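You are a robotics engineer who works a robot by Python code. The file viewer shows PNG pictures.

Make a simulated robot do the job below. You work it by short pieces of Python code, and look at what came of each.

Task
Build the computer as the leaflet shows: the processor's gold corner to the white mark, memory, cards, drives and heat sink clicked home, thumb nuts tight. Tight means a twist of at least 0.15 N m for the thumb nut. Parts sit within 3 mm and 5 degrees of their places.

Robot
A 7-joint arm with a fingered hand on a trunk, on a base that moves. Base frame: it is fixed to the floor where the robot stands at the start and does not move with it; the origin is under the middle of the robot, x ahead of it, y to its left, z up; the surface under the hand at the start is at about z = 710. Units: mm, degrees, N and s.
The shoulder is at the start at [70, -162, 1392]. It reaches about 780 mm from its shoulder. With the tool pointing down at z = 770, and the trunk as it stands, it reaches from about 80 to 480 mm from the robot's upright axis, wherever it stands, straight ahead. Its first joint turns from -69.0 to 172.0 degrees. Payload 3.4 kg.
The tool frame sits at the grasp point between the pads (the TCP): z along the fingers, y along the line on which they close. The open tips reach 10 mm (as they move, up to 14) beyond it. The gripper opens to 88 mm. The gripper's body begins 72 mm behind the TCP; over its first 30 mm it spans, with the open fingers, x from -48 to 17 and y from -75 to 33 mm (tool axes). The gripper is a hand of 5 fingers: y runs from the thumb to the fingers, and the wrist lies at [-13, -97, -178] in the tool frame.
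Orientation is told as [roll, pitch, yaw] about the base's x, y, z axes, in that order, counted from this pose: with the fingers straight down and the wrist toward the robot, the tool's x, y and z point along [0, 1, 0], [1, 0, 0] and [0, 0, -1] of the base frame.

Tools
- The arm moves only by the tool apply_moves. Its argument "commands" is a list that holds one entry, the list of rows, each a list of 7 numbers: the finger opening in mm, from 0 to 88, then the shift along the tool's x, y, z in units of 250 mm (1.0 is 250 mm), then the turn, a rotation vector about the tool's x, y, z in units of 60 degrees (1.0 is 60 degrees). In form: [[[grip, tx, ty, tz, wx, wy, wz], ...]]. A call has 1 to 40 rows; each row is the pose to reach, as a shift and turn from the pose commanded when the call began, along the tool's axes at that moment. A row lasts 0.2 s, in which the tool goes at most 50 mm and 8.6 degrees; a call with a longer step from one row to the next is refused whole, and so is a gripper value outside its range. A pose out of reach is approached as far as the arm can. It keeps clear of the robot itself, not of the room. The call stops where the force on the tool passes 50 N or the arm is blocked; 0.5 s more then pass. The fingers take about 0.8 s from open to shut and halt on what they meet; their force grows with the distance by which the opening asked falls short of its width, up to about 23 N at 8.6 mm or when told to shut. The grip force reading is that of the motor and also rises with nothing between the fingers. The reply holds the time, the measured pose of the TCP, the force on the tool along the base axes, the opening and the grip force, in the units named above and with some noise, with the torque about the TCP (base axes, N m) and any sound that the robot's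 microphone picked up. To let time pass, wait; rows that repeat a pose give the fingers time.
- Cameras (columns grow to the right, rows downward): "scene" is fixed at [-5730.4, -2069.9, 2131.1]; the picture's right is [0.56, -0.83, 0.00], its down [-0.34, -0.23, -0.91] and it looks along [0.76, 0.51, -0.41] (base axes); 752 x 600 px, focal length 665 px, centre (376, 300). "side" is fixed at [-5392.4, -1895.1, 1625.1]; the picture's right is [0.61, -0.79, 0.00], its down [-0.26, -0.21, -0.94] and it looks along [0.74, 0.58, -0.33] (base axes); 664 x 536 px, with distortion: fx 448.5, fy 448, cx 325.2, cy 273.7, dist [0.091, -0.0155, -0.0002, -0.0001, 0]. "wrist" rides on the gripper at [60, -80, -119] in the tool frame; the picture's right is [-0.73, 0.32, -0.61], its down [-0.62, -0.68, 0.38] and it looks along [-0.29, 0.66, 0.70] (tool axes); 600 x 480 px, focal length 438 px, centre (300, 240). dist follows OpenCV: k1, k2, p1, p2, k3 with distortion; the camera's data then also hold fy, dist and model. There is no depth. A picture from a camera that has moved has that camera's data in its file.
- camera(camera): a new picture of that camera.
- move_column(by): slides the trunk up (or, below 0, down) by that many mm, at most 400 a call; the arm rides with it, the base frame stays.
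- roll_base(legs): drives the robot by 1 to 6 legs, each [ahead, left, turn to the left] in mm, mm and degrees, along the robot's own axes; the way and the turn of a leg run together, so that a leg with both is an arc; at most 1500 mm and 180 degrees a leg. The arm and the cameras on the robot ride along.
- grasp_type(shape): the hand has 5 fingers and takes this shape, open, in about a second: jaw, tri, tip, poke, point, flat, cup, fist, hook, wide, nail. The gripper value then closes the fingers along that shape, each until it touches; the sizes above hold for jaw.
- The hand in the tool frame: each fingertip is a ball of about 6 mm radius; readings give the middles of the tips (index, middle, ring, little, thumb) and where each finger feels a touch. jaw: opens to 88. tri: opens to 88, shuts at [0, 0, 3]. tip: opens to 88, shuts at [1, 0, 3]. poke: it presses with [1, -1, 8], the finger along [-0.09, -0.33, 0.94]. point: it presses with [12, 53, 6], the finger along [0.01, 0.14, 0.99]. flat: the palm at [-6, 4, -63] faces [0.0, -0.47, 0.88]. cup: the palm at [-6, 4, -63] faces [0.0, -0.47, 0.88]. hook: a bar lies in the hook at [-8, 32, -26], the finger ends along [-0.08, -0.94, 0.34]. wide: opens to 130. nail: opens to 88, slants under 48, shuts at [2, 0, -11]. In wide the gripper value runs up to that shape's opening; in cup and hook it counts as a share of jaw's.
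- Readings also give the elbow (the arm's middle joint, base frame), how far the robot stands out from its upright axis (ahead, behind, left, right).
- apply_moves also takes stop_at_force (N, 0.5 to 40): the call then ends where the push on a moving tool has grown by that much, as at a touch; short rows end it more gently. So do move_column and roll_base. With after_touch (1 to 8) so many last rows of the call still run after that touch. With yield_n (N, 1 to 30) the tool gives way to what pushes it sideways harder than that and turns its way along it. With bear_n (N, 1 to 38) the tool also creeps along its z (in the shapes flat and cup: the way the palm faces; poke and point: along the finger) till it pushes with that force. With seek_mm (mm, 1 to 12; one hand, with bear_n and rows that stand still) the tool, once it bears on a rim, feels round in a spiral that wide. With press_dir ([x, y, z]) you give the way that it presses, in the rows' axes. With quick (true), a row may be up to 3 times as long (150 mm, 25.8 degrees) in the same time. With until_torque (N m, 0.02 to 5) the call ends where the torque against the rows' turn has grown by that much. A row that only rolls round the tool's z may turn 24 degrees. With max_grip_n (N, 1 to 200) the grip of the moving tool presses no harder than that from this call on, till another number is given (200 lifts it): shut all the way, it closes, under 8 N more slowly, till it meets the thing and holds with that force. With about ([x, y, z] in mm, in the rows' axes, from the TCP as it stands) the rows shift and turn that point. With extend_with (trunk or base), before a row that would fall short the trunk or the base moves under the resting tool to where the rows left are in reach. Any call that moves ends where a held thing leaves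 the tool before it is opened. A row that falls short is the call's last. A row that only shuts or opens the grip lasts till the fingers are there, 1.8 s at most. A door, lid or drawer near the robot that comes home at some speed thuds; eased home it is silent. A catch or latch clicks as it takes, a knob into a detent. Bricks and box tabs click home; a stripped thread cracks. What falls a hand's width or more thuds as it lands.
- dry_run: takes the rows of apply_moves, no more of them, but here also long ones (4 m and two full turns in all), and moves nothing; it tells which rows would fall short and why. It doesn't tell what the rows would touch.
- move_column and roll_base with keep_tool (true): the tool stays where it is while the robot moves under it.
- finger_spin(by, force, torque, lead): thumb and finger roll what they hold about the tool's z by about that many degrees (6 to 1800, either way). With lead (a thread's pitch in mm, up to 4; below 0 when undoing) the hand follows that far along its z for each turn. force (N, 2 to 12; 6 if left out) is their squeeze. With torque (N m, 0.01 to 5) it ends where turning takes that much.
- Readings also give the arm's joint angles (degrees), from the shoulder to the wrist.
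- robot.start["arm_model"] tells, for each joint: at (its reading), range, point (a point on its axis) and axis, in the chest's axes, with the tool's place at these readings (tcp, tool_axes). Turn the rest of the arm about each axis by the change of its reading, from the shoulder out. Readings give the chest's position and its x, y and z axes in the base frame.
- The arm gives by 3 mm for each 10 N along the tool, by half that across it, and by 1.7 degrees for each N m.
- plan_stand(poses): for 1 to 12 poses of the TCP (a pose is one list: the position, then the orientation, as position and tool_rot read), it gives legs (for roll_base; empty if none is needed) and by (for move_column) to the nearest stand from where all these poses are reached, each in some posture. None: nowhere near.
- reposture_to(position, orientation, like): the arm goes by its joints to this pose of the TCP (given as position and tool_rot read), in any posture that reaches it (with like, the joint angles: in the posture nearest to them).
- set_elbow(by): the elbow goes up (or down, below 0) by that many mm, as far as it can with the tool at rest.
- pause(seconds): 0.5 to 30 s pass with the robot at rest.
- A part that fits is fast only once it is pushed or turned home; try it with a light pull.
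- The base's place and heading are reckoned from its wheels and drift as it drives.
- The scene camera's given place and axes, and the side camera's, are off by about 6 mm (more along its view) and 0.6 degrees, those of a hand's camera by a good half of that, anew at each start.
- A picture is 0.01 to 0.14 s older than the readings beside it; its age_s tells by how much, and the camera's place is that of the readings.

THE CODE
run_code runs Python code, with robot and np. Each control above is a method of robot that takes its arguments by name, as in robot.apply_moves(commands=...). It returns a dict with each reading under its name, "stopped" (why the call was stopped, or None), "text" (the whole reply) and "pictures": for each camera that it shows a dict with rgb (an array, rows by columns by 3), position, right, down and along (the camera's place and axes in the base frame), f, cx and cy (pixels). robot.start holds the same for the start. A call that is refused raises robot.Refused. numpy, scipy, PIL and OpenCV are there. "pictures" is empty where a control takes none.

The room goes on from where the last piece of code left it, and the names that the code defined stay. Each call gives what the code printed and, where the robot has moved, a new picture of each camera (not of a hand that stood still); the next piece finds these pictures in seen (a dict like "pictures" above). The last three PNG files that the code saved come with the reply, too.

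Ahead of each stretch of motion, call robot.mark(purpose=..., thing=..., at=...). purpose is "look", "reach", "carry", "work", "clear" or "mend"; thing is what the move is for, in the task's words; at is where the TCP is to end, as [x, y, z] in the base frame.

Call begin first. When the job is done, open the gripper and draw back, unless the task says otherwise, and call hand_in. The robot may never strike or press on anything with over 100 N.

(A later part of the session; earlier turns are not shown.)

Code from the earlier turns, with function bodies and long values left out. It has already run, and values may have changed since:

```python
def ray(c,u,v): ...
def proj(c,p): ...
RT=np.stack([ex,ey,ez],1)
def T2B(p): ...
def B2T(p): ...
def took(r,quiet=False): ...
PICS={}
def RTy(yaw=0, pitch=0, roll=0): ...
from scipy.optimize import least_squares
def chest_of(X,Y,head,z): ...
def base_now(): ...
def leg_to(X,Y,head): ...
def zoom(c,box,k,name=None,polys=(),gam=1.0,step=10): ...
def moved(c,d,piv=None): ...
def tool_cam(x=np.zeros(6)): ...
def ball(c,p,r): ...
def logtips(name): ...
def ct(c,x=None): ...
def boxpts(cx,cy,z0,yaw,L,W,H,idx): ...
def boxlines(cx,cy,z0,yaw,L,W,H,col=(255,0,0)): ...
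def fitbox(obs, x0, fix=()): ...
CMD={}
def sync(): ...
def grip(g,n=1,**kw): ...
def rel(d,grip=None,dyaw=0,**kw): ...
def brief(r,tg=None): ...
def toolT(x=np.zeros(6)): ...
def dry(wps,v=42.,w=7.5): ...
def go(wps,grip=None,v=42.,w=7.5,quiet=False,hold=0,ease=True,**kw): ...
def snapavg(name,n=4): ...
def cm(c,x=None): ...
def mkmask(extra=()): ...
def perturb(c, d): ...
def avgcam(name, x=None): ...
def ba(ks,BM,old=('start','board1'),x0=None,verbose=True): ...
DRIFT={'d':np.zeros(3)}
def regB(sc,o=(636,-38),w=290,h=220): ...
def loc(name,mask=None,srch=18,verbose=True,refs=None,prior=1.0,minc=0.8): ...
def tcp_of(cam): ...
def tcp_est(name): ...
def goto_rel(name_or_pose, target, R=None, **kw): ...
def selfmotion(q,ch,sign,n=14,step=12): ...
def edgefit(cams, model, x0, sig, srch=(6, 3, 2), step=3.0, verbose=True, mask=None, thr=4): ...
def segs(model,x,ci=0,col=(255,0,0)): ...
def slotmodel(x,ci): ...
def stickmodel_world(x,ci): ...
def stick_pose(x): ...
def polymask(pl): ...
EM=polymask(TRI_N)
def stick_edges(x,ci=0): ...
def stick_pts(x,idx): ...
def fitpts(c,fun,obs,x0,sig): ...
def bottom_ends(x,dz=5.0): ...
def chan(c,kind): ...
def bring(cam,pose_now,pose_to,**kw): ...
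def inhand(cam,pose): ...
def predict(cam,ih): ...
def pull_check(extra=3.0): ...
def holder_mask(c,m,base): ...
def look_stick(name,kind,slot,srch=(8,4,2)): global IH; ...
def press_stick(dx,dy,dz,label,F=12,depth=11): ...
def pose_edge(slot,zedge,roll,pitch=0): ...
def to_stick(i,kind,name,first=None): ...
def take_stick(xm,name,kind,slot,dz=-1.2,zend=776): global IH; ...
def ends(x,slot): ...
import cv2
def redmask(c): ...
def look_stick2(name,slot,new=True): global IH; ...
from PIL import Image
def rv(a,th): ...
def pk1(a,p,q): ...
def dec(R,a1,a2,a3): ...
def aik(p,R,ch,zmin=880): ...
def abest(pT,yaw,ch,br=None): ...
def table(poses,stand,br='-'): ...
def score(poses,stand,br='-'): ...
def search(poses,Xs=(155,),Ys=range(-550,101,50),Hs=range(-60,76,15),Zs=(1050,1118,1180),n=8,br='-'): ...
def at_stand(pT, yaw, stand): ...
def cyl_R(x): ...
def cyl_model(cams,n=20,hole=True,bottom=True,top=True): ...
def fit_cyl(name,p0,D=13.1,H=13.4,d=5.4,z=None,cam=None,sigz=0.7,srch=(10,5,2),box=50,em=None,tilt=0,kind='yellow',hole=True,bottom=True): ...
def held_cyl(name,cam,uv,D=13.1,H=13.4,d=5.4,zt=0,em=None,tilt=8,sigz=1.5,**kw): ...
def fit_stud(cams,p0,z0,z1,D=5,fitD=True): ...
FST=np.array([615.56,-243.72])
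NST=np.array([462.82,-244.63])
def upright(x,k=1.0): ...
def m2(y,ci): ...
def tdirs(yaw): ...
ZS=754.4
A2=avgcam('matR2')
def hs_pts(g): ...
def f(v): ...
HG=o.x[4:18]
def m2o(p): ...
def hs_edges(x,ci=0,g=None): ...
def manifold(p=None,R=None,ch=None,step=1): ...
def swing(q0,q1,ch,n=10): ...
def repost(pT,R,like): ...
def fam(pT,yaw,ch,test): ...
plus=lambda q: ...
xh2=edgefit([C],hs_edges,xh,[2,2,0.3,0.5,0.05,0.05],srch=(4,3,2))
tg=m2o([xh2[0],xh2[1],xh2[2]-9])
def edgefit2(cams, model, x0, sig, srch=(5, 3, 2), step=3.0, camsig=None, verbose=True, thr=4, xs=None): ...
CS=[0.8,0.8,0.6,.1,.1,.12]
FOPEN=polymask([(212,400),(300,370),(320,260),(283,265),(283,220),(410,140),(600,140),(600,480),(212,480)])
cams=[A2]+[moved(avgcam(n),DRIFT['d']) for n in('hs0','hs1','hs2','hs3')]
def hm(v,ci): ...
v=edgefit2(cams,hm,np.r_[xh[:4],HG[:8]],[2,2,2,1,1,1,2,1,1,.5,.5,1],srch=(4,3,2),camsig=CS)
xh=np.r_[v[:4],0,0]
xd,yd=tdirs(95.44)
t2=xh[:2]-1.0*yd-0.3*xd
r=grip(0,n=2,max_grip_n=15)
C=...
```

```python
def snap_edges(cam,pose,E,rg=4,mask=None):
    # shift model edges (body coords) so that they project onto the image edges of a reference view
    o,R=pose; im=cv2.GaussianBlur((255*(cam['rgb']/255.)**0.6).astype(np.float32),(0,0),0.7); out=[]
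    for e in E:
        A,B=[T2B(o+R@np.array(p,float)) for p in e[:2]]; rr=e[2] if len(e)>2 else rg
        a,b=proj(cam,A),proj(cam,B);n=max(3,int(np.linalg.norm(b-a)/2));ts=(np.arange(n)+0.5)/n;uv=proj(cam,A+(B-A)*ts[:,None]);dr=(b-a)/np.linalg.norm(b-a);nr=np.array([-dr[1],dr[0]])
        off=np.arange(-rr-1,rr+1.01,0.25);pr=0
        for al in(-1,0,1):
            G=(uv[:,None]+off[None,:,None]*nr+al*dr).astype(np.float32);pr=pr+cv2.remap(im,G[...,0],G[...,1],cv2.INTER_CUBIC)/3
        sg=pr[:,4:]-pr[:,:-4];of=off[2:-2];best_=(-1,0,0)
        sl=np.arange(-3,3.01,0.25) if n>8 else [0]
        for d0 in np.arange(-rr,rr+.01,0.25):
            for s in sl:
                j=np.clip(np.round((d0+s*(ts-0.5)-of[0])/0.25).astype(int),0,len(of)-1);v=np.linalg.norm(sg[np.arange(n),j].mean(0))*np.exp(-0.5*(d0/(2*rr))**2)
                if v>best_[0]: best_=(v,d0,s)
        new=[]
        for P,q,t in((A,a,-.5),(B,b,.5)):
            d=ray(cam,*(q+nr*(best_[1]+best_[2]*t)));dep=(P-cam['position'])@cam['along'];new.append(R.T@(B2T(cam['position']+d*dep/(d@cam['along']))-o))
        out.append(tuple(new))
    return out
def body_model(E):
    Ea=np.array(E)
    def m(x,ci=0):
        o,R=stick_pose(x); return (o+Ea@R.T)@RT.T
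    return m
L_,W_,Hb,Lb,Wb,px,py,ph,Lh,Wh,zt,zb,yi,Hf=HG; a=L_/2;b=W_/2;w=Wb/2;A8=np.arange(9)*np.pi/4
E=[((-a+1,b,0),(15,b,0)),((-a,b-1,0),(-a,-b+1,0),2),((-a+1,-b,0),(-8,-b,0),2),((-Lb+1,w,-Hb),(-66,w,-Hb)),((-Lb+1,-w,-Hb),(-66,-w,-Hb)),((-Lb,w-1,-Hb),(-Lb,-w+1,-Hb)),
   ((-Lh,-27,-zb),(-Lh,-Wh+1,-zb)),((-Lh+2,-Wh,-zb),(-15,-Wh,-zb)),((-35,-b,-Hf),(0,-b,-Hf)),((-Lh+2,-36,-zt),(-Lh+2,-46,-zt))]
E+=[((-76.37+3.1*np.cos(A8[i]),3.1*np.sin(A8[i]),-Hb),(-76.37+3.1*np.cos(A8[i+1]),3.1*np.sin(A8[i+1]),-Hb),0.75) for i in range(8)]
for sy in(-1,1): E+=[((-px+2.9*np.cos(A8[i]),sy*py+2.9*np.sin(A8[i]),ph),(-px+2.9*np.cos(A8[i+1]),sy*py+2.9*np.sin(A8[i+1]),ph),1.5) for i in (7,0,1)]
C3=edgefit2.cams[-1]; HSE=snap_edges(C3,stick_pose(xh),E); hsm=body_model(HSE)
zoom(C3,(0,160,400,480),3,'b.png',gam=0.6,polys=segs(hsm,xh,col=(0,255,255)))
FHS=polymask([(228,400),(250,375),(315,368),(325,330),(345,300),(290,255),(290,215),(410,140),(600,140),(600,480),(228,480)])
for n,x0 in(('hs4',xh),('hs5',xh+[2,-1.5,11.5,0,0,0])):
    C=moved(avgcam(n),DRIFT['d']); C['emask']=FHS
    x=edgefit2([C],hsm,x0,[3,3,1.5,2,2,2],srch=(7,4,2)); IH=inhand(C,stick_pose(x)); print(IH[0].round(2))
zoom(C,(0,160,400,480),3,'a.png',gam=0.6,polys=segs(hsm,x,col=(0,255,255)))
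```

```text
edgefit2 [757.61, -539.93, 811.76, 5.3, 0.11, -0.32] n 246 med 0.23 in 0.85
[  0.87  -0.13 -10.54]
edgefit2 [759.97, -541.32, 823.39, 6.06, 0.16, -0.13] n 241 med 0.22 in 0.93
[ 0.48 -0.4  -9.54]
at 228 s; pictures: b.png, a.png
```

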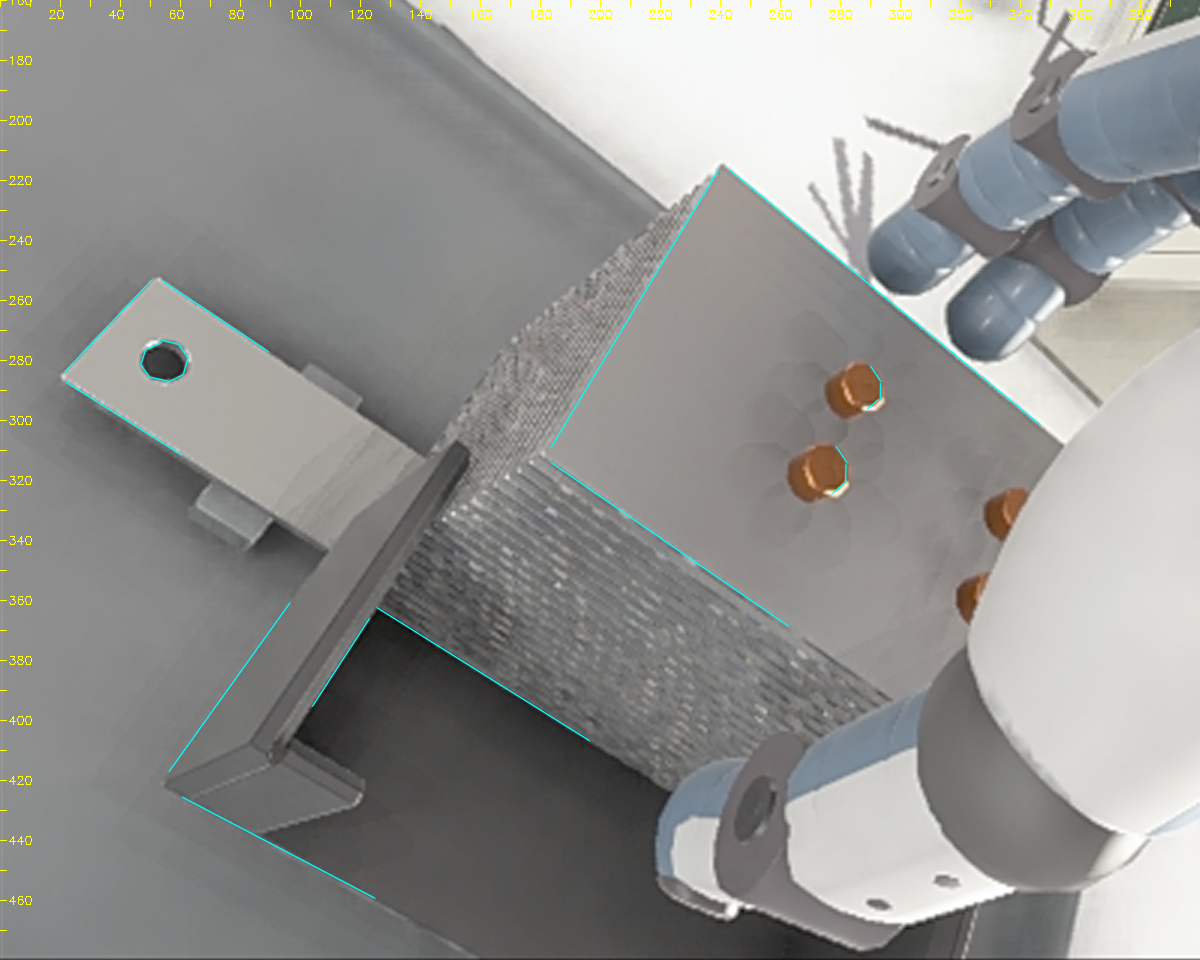

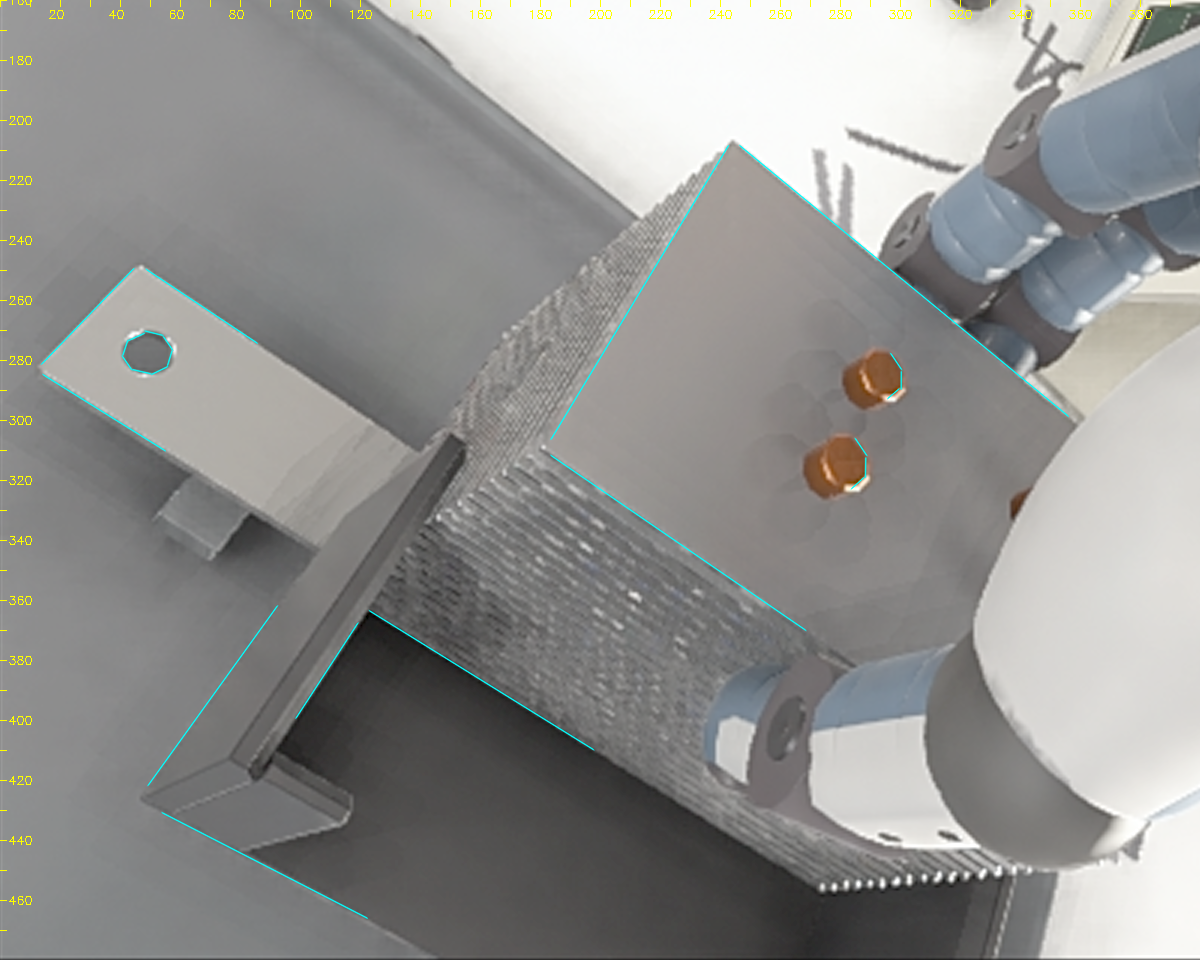

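```python
X0,Y0,H0=base_now(); SP=(0,-232,H0)
p,yw=at_stand([540,-248,868],89.7,SP); print(p,yw)
t=B2T(CMD['p'])
go([(T2B([t[0],t[1],840]),None),(T2B([t[0]-18,t[1],864]),RTy(93)),(T2B(p),RTy(yw))],v=28)
leg=leg_to(*SP); print(leg)
r=robot.roll_base(legs=[leg]); took(r,True); brief(r); sync(); print(base_now())
HELD_HS=[(0,270),(45,235),(140,290),(245,195),(400,300),(400,480),(30,480),(30,420),(90,345),(0,295)]
snapavg('hs6'); L=loc('hs6',mkmask([HELD_HS]),prior=5,srch=24)
def look_hs(L):
    global IH
    L['emask']=FHS; x=edgefit2([L],hsm,predict(L,IH),[2,2,1.5,2,2,2],srch=(7,4,2)); IH=inhand(L,stick_pose(x)); o,R=stick_pose(x)
    print('in hand',IH[0].round(2),'holes rel studs',[(o+R@[s*76.37,0,-HG[2]]-[*P,ZS]).round(2).tolist() for s,P in((-1,NST),(1,FST))])
    zoom(L,(0,160,400,480),3,'a.png',gam=0.6,polys=segs(hsm,x,col=(0,255,255))+[([T2B([*NST,739.7]),T2B([*NST,ZS])],(255,0,0))]); return x
x=look_hs(L)
```

```text
[ 704.69489215 -540.71669737  868.        ] 89.7
t=229.9 T=[705.3, -542.0, 868.9] rot=[0.4, -0.2, 90.1] F=[-0.0, -0.7, -4.7] M=[0.01, -0.04, 0.0] w=35.6 ff=15.3 q=[57, 81, -78, 97, -66, 44, 125] err=[0.6, -1.3, 0.9]
   | touch: [[8.1, 21.1, 4.0], [-6.6, 19.8, 3.5], -, -, [1.0, -22.3, 2.7]]
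[40.96179160735656, 333.3610715843812, 1.7763568394002505e-15]
t=232.2 T=[535.8, -249.9, 867.0] rot=[0.5, -0.3, 90.0] F=[-0.0, 0.5, -4.2] M=[0.05, 0.01, -0.04] w=35.6 ff=14.6 q=[57, 81, -78, 97, -66, 44, 125]
   | touch: [[8.2, 21.4, 4.4], [-7.3, 20.9, 3.2], -, -, [1.1, -23.2, 2.4]]
(np.float64(-7.913021611566155), np.float64(-229.10398095400896), np.float64(36.36907421993482))
loc hs6 n 319 / 319 d [ 4.31 -0.43  0.39 -0.02 -0.09  0.14] res 0.07
edgefit2 [538.7, -247.07, 878.41, -0.24, 0.78, -0.25] n 249 med 0.27 in 0.86
in hand [  1.35  -1.2  -10.38] holes rel studs [[-0.11, -0.92, 35.35], [-0.11, -2.48, 36.0]]
at 232 s; pictures: scene, wrist, side, a.png
```

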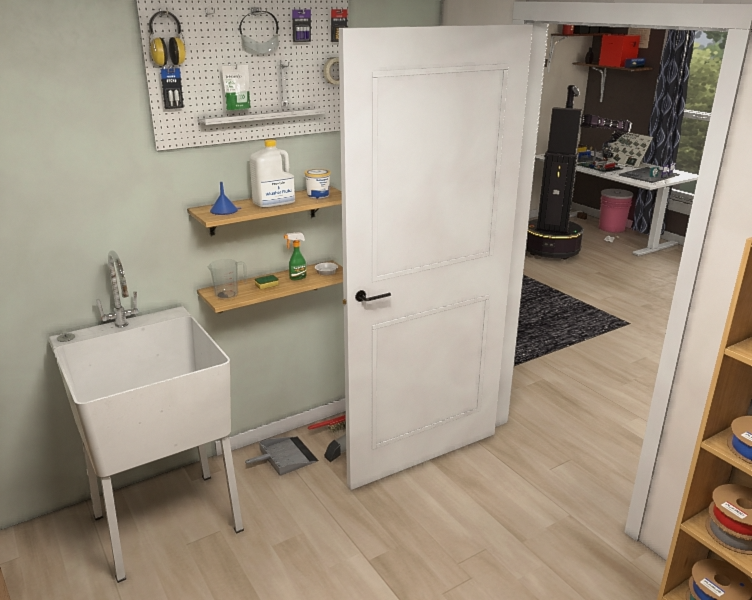

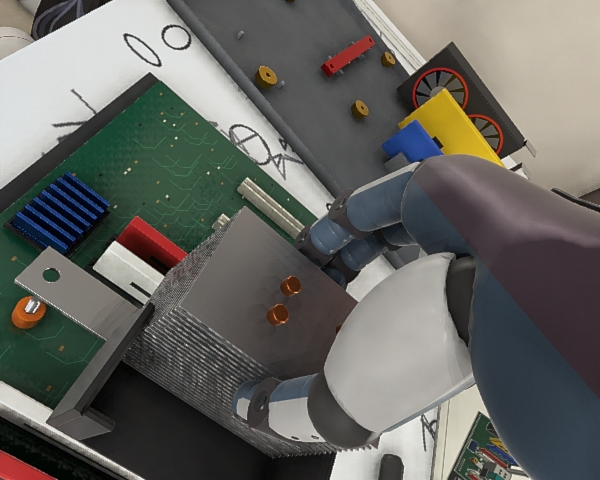

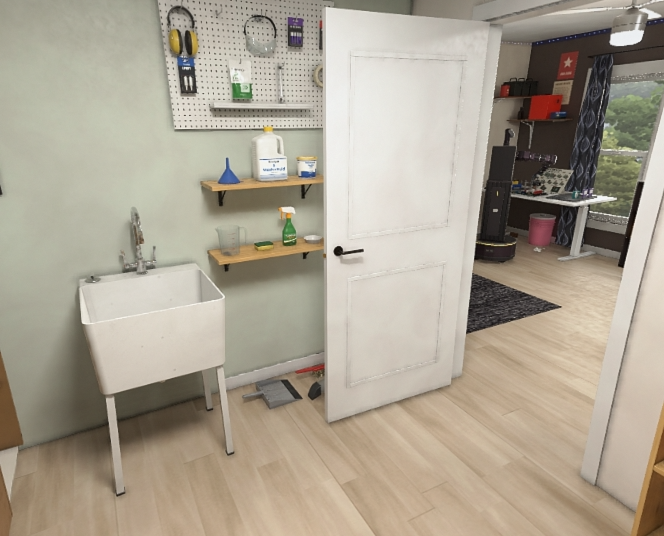

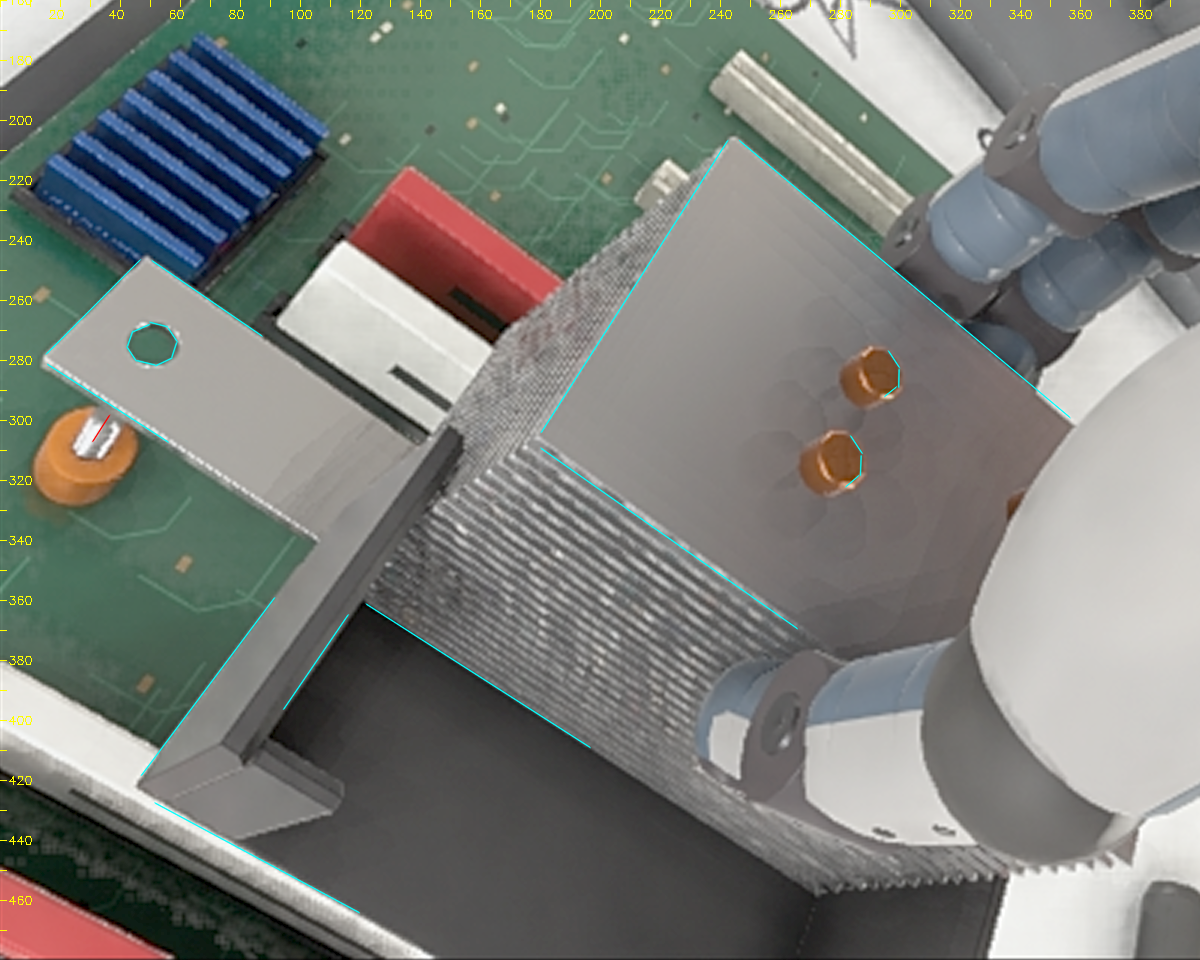

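```python
DRIFT['d']=(3.5,3.4,0.1)
hsm=body_model([e for i,e in enumerate(HSE) if i not in(2,9)])
x=look_hs(L)
HC=(NST+FST)/2; HY=np.degrees(np.arctan2(*(FST-NST)[::-1])); print(HC,HY)
bring(L,stick_pose(x),stick_pose([*HC,ZS+6+HG[2],HY,0,0]),v=10,w=1.5,hold=2)
snapavg('hs7'); L=loc('hs7',mkmask([HELD_HS]),prior=2); x=look_hs(L)
```

```text
edgefit2 [538.48, -247.06, 878.57, -0.33, 0.72, -0.42] n 203 med 0.25 in 0.91
in hand [  1.56  -1.19 -10.53] holes rel studs [[-0.05, -0.9, 35.27], [-0.05, -2.68, 36.4]]
[ 539.19  -244.175] 0.3413548675045152
t=233.4 T=[536.7, -244.5, 838.0] rot=[0.7, 0.3, 90.5] F=[0.7, -0.1, -3.3] M=[0.01, 0.0, 0.01] w=35.6 ff=14.5 q=[54, 78, -79, 93, -65, 42, 122] err=[0.2, 2.6, 0.8]
   | mean force: [-0.02, 0.05, -3.73]
   | touch: [[7.3, 21.2, 3.7], [-7.1, 20.0, 3.0], -, -, [1.0, -23.1, 3.2]]
loc hs7 n 333 / 333 d [-0.58 -0.51  0.3  -0.01  0.01  0.05] res 0.07
edgefit2 [539.63, -243.05, 849.09, 0.27, 0.0, 0.41] n 200 med 0.19 in 0.94
in hand [ 1.13 -0.93 -9.95] holes rel studs [[-0.2, 1.22, 6.9], [-0.21, 1.04, 5.8]]
at 233 s; pictures: scene, wrist, side, a.png
```

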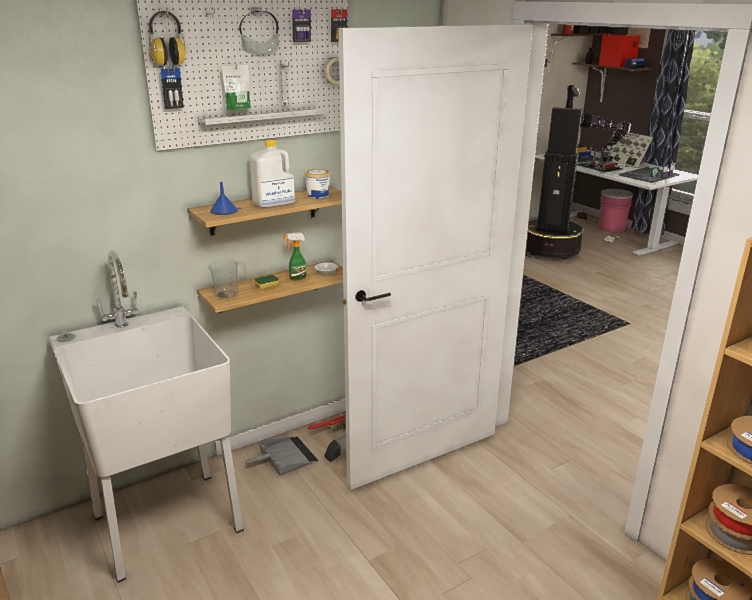

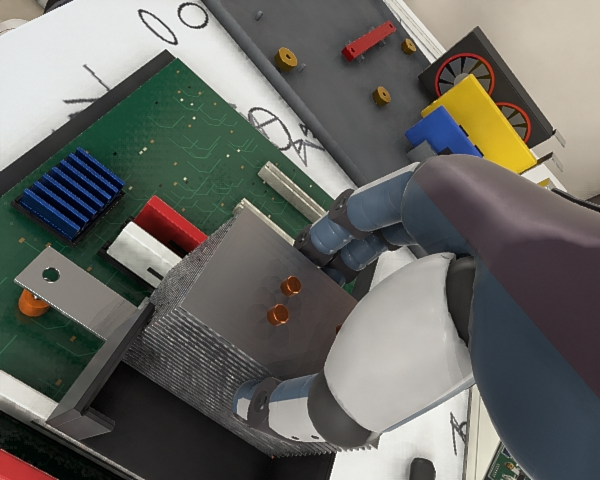

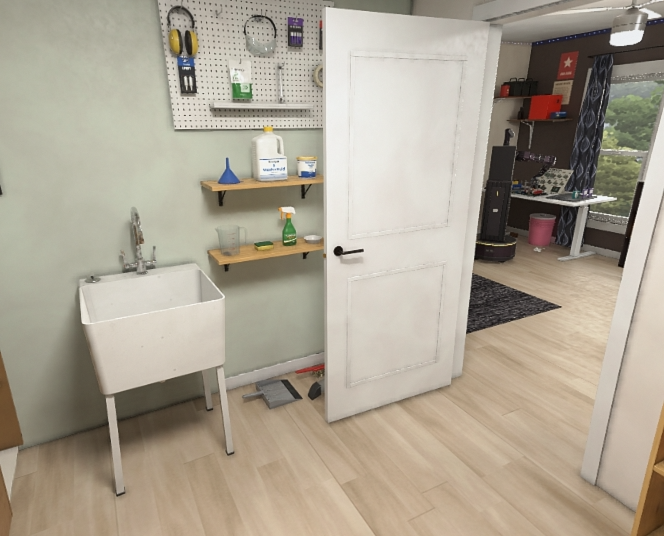

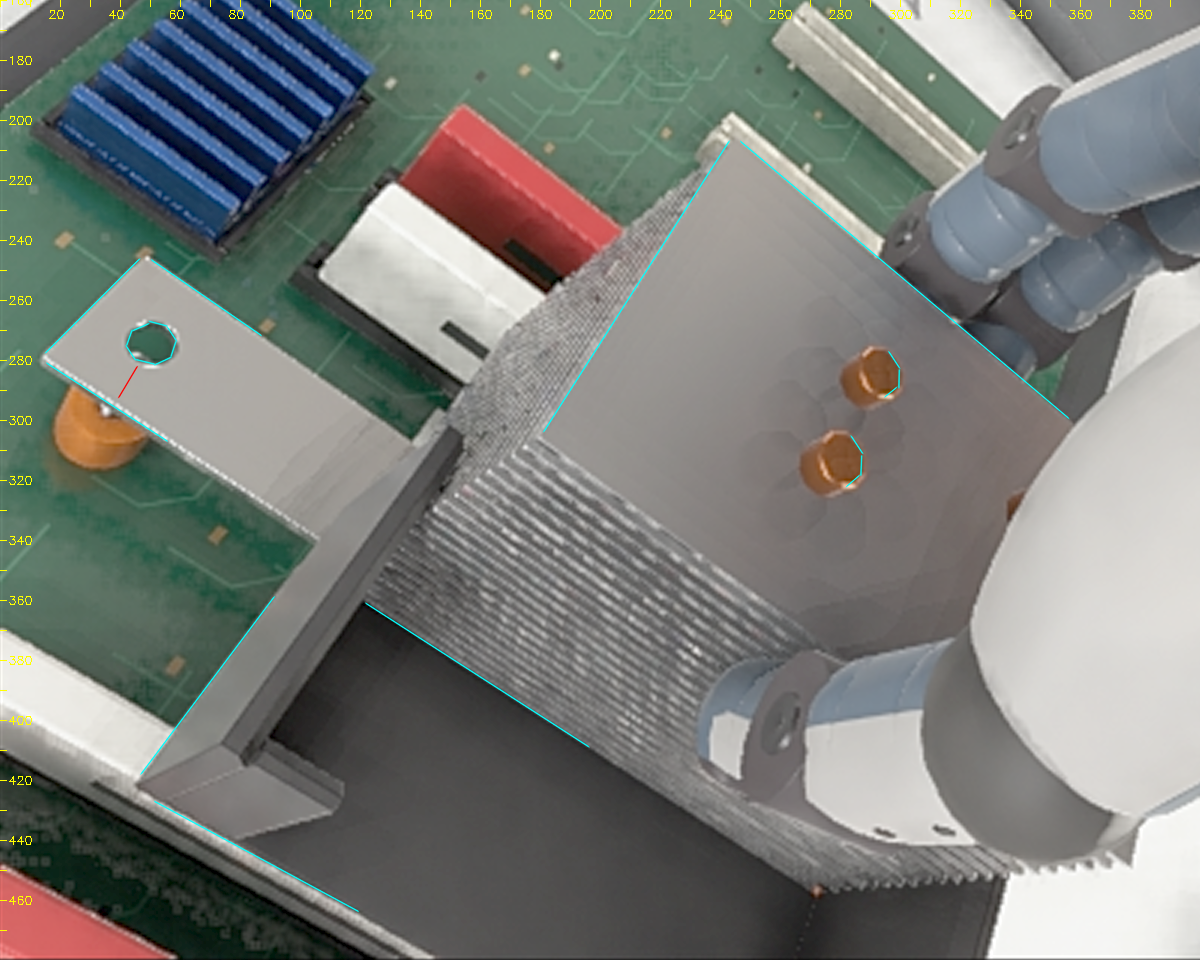

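```python
robot.mark(purpose='work',thing='heat sink',at=T2B([536.7,-245.5,820]).tolist())
rel([0.2,-1.2,-2.5],v=3,quiet=True)
r=rel([0,0,-9],v=2.5,stop_at_force=2.5,hold=1)
snapavg('hs8'); L=loc('hs8',mkmask([HELD_HS]),prior=2); x=look_hs(L)
```

```text
t=235.2 T=[537.3, -247.2, 833.6] rot=[0.8, 0.2, 90.6] F=[0.1, 0.6, -3.1] M=[0.02, -0.02, -0.05] w=35.6 ff=15.0 q=[54, 78, -79, 93, -65, 41, 121] err=[0.6, 1.1, 0.0]
   | touch: [[7.1, 20.7, 4.1], [-7.9, 20.8, 3.7], -, -, [-0.1, -22.6, 3.9]]
   | stopped in row 3: the force on the tool changed by as much as was asked; the commanded pose now lies on the row's line, as far along as the tool got
loc hs8 n 336 / 336 d [-0.19 -0.23  0.49 -0.06 -0.02 -0.06] res 0.07
edgefit2 [539.5, -245.35, 846.79, 0.51, 0.17, -0.36] n 196 med 0.24 in 0.84
in hand [  1.79  -1.88 -12.58] holes rel studs [[0.86, -1.14, 3.57], [0.86, -0.69, 4.53]]
at 235 s; pictures: scene, wrist, side, a.png
```

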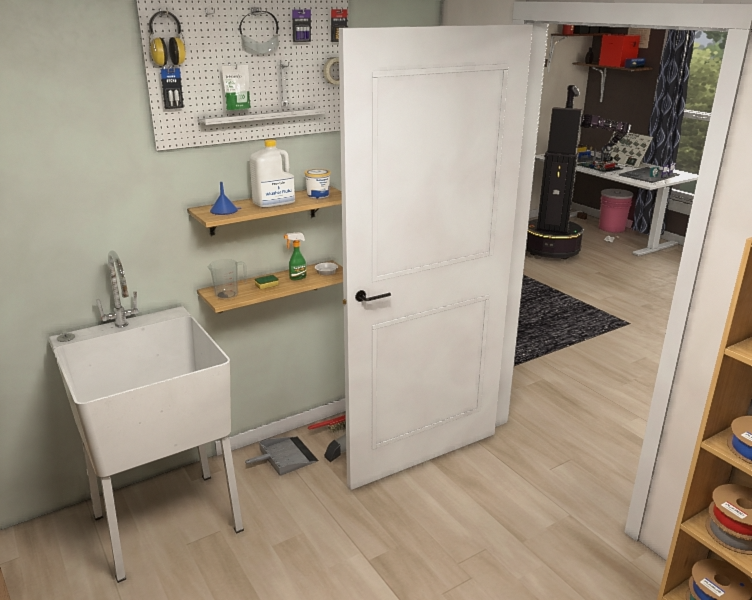

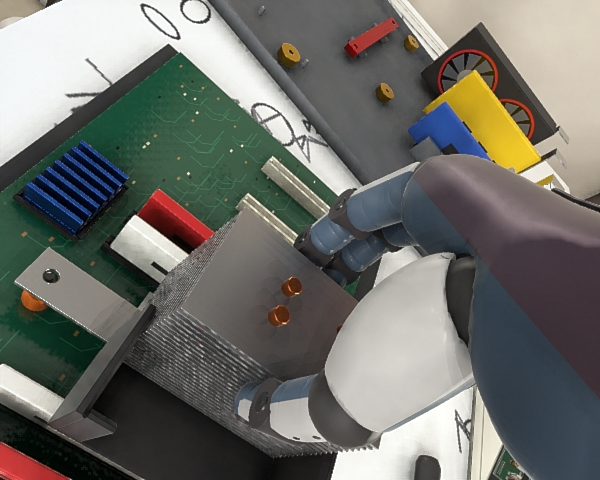

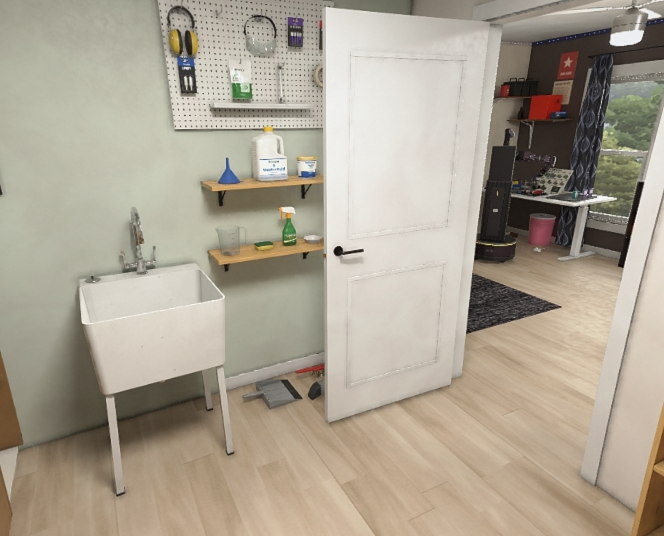

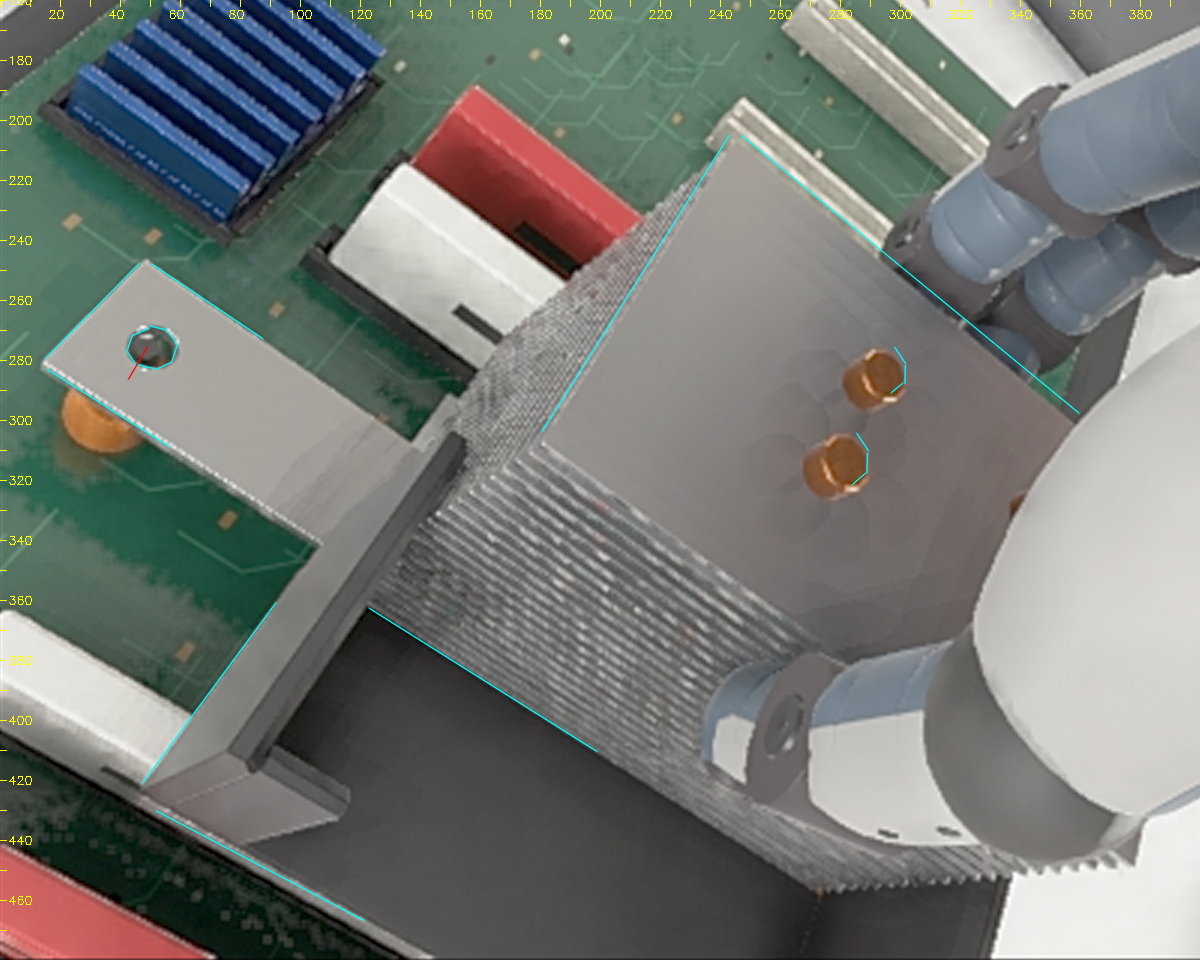

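```python
x7=np.array([539.63,-243.05,849.09,0.27,0,0.41]); IH=inhand(PICS['hs7']['loc'],stick_pose(x7))
L['emask']=FHS; x=edgefit2([L],hsm,predict(L,IH)+[0,0,0.3,0,0,0],[1,1,0.3,1,1,1],srch=(3,2,1.5)); o,R=stick_pose(x); IH=inhand(L,(o,R))
print([(o+R@[s*76.37,0,-HG[2]]-[*P,ZS]).round(2).tolist() for s,P in((-1,NST),(1,FST))])
zoom(L,(0,160,400,480),3,'a.png',gam=0.6,polys=segs(hsm,x,col=(0,255,255)))
circ=lambda c,r:[T2B([c[0]+r*np.cos(a),c[1]+r*np.sin(a),c[2]]) for a in np.linspace(0,2*np.pi,25)]
Image.fromarray(np.hstack([zoom(L,(30,256,70,296),14,gam=0.7),zoom(L,(30,256,70,296),14,gam=0.7,polys=[(circ([*NST,ZS],1.8),(255,0,0))])])).save('b.png')
```

```text
edgefit2 [539.84, -243.87, 844.94, 0.05, -0.87, -0.06] n 196 med 0.3 in 0.87
[[0.74, -0.65, 2.13], [0.74, -1.43, 2.29]]
at 235 s; pictures: a.png, b.png
```

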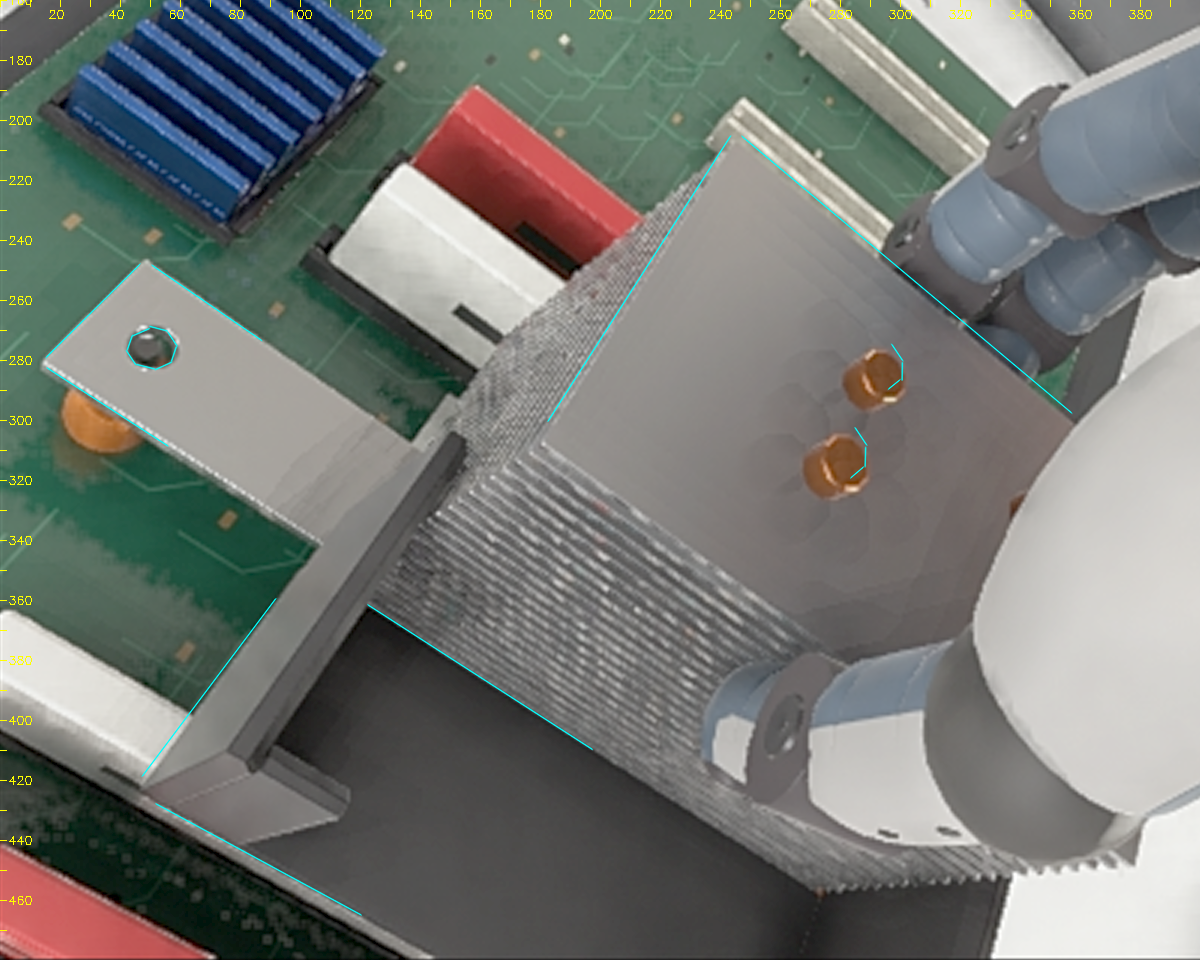

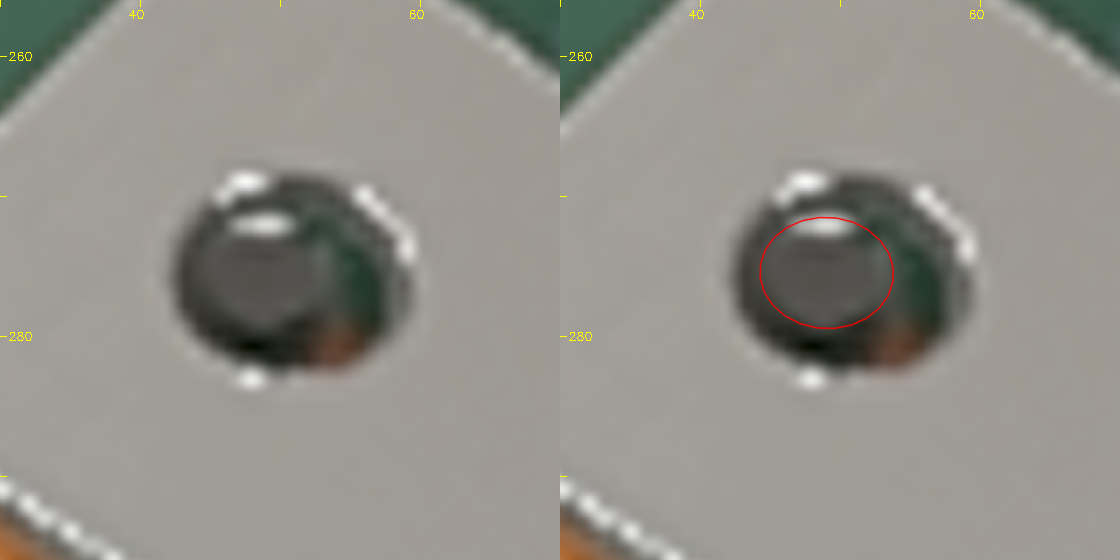

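```python
rel([-0.9,0.9,-0.8],v=3,quiet=True)
r=rel([0,0,-20],v=3,stop_at_force=5,hold=1)
snapavg('hs9'); L=loc('hs9',mkmask([HELD_HS]),prior=2); x=look_hs(L)
```

```text
t=237.7 T=[535.9, -245.3, 819.7] rot=[0.7, 0.4, 90.5] F=[0.5, 0.1, -2.4] M=[-0.03, 0.01, -0.02] w=35.7 ff=15.2 q=[52, 76, -80, 91, -64, 40, 119] err=[0.2, 2.1, 0.0]
   | touch: [[7.3, 20.8, 4.1], [-8.3, 20.2, 3.1], -, -, [-0.2, -22.9, 2.3]]
   | stopped in row 8: the force on the tool changed by as much as was asked; the commanded pose now lies on the row's line, as far along as the tool got
loc hs9 n 351 / 351 d [ 0.18 -1.36 -0.2   0.04  0.07 -0.01] res 0.08
edgefit2 [538.55, -244.34, 831.59, 0.46, 0.55, -0.81] n 201 med 0.29 in 0.87
in hand [  1.78  -2.11 -11.76] holes rel studs [[0.61, 0.53, -12.22], [0.59, 0.85, -10.07]]
at 238 s; pictures: scene, wrist, side, a.png
```

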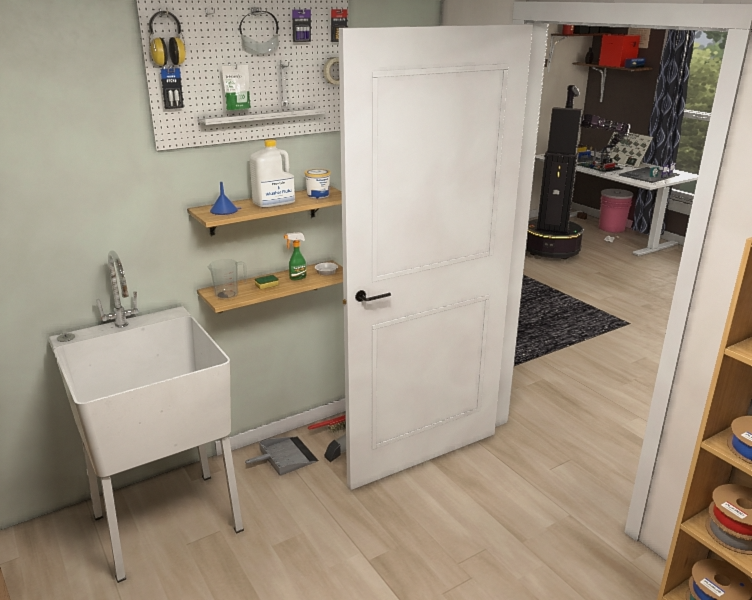

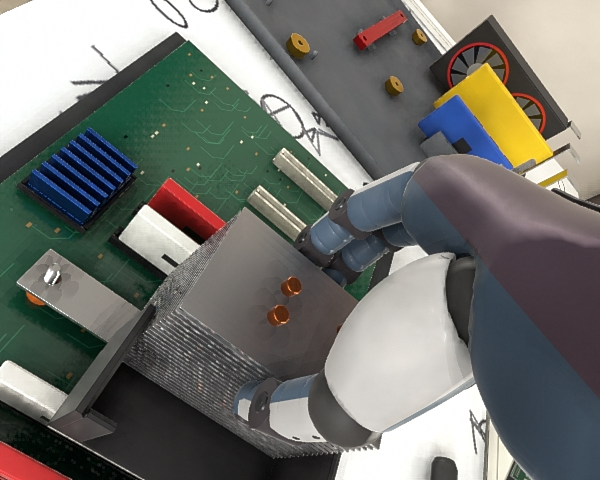

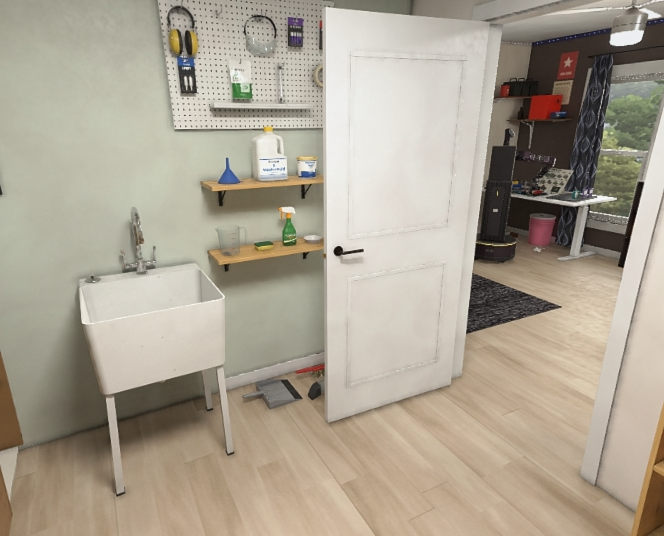

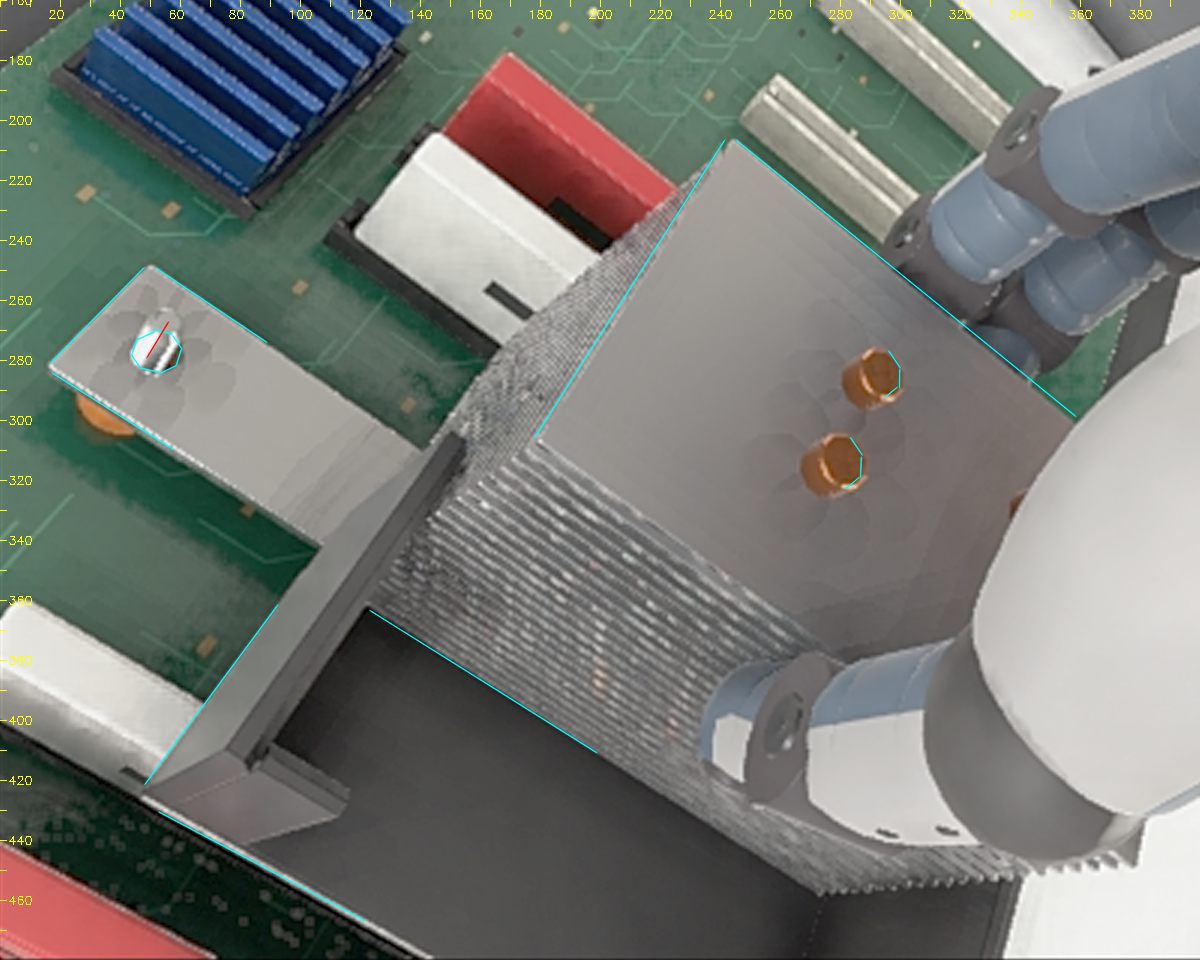

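```python
r=rel([0,-0.5,-12],v=3,stop_at_force=14,hold=1)
snapavg('hs10'); L=loc('hs10',mkmask([HELD_HS]),prior=2); x=look_hs(L)
```

```text
t=239.3 T=[535.9, -245.4, 818.9] rot=[0.4, 0.1, 90.3] F=[0.7, -0.4, 1.6] M=[0.05, 0.01, -0.03] w=35.7 ff=15.4 q=[52, 76, -79, 91, -64, 39, 119] err=[0.2, 2.1, -0.1]
   | touch: [[6.8, 20.2, 4.1], [-7.3, 19.3, 3.1], -, -, [0.0, -23.6, 2.2]]
   | stopped in row 5: the force on the tool changed by as much as was asked; the commanded pose now lies on the row's line, as far along as the tool got
loc hs10 n 374 / 374 d [ 0.08 -0.44 -0.59  0.02  0.11  0.03] res 0.09
edgefit2 [538.75, -244.66, 831.6, 0.59, 0.64, -0.78] n 205 med 0.28 in 0.83
in hand [  1.38  -2.11 -12.76] holes rel studs [[0.77, 0.18, -12.17], [0.74, 0.84, -10.08]]
at 239 s; pictures: scene, wrist, side, a.png
```

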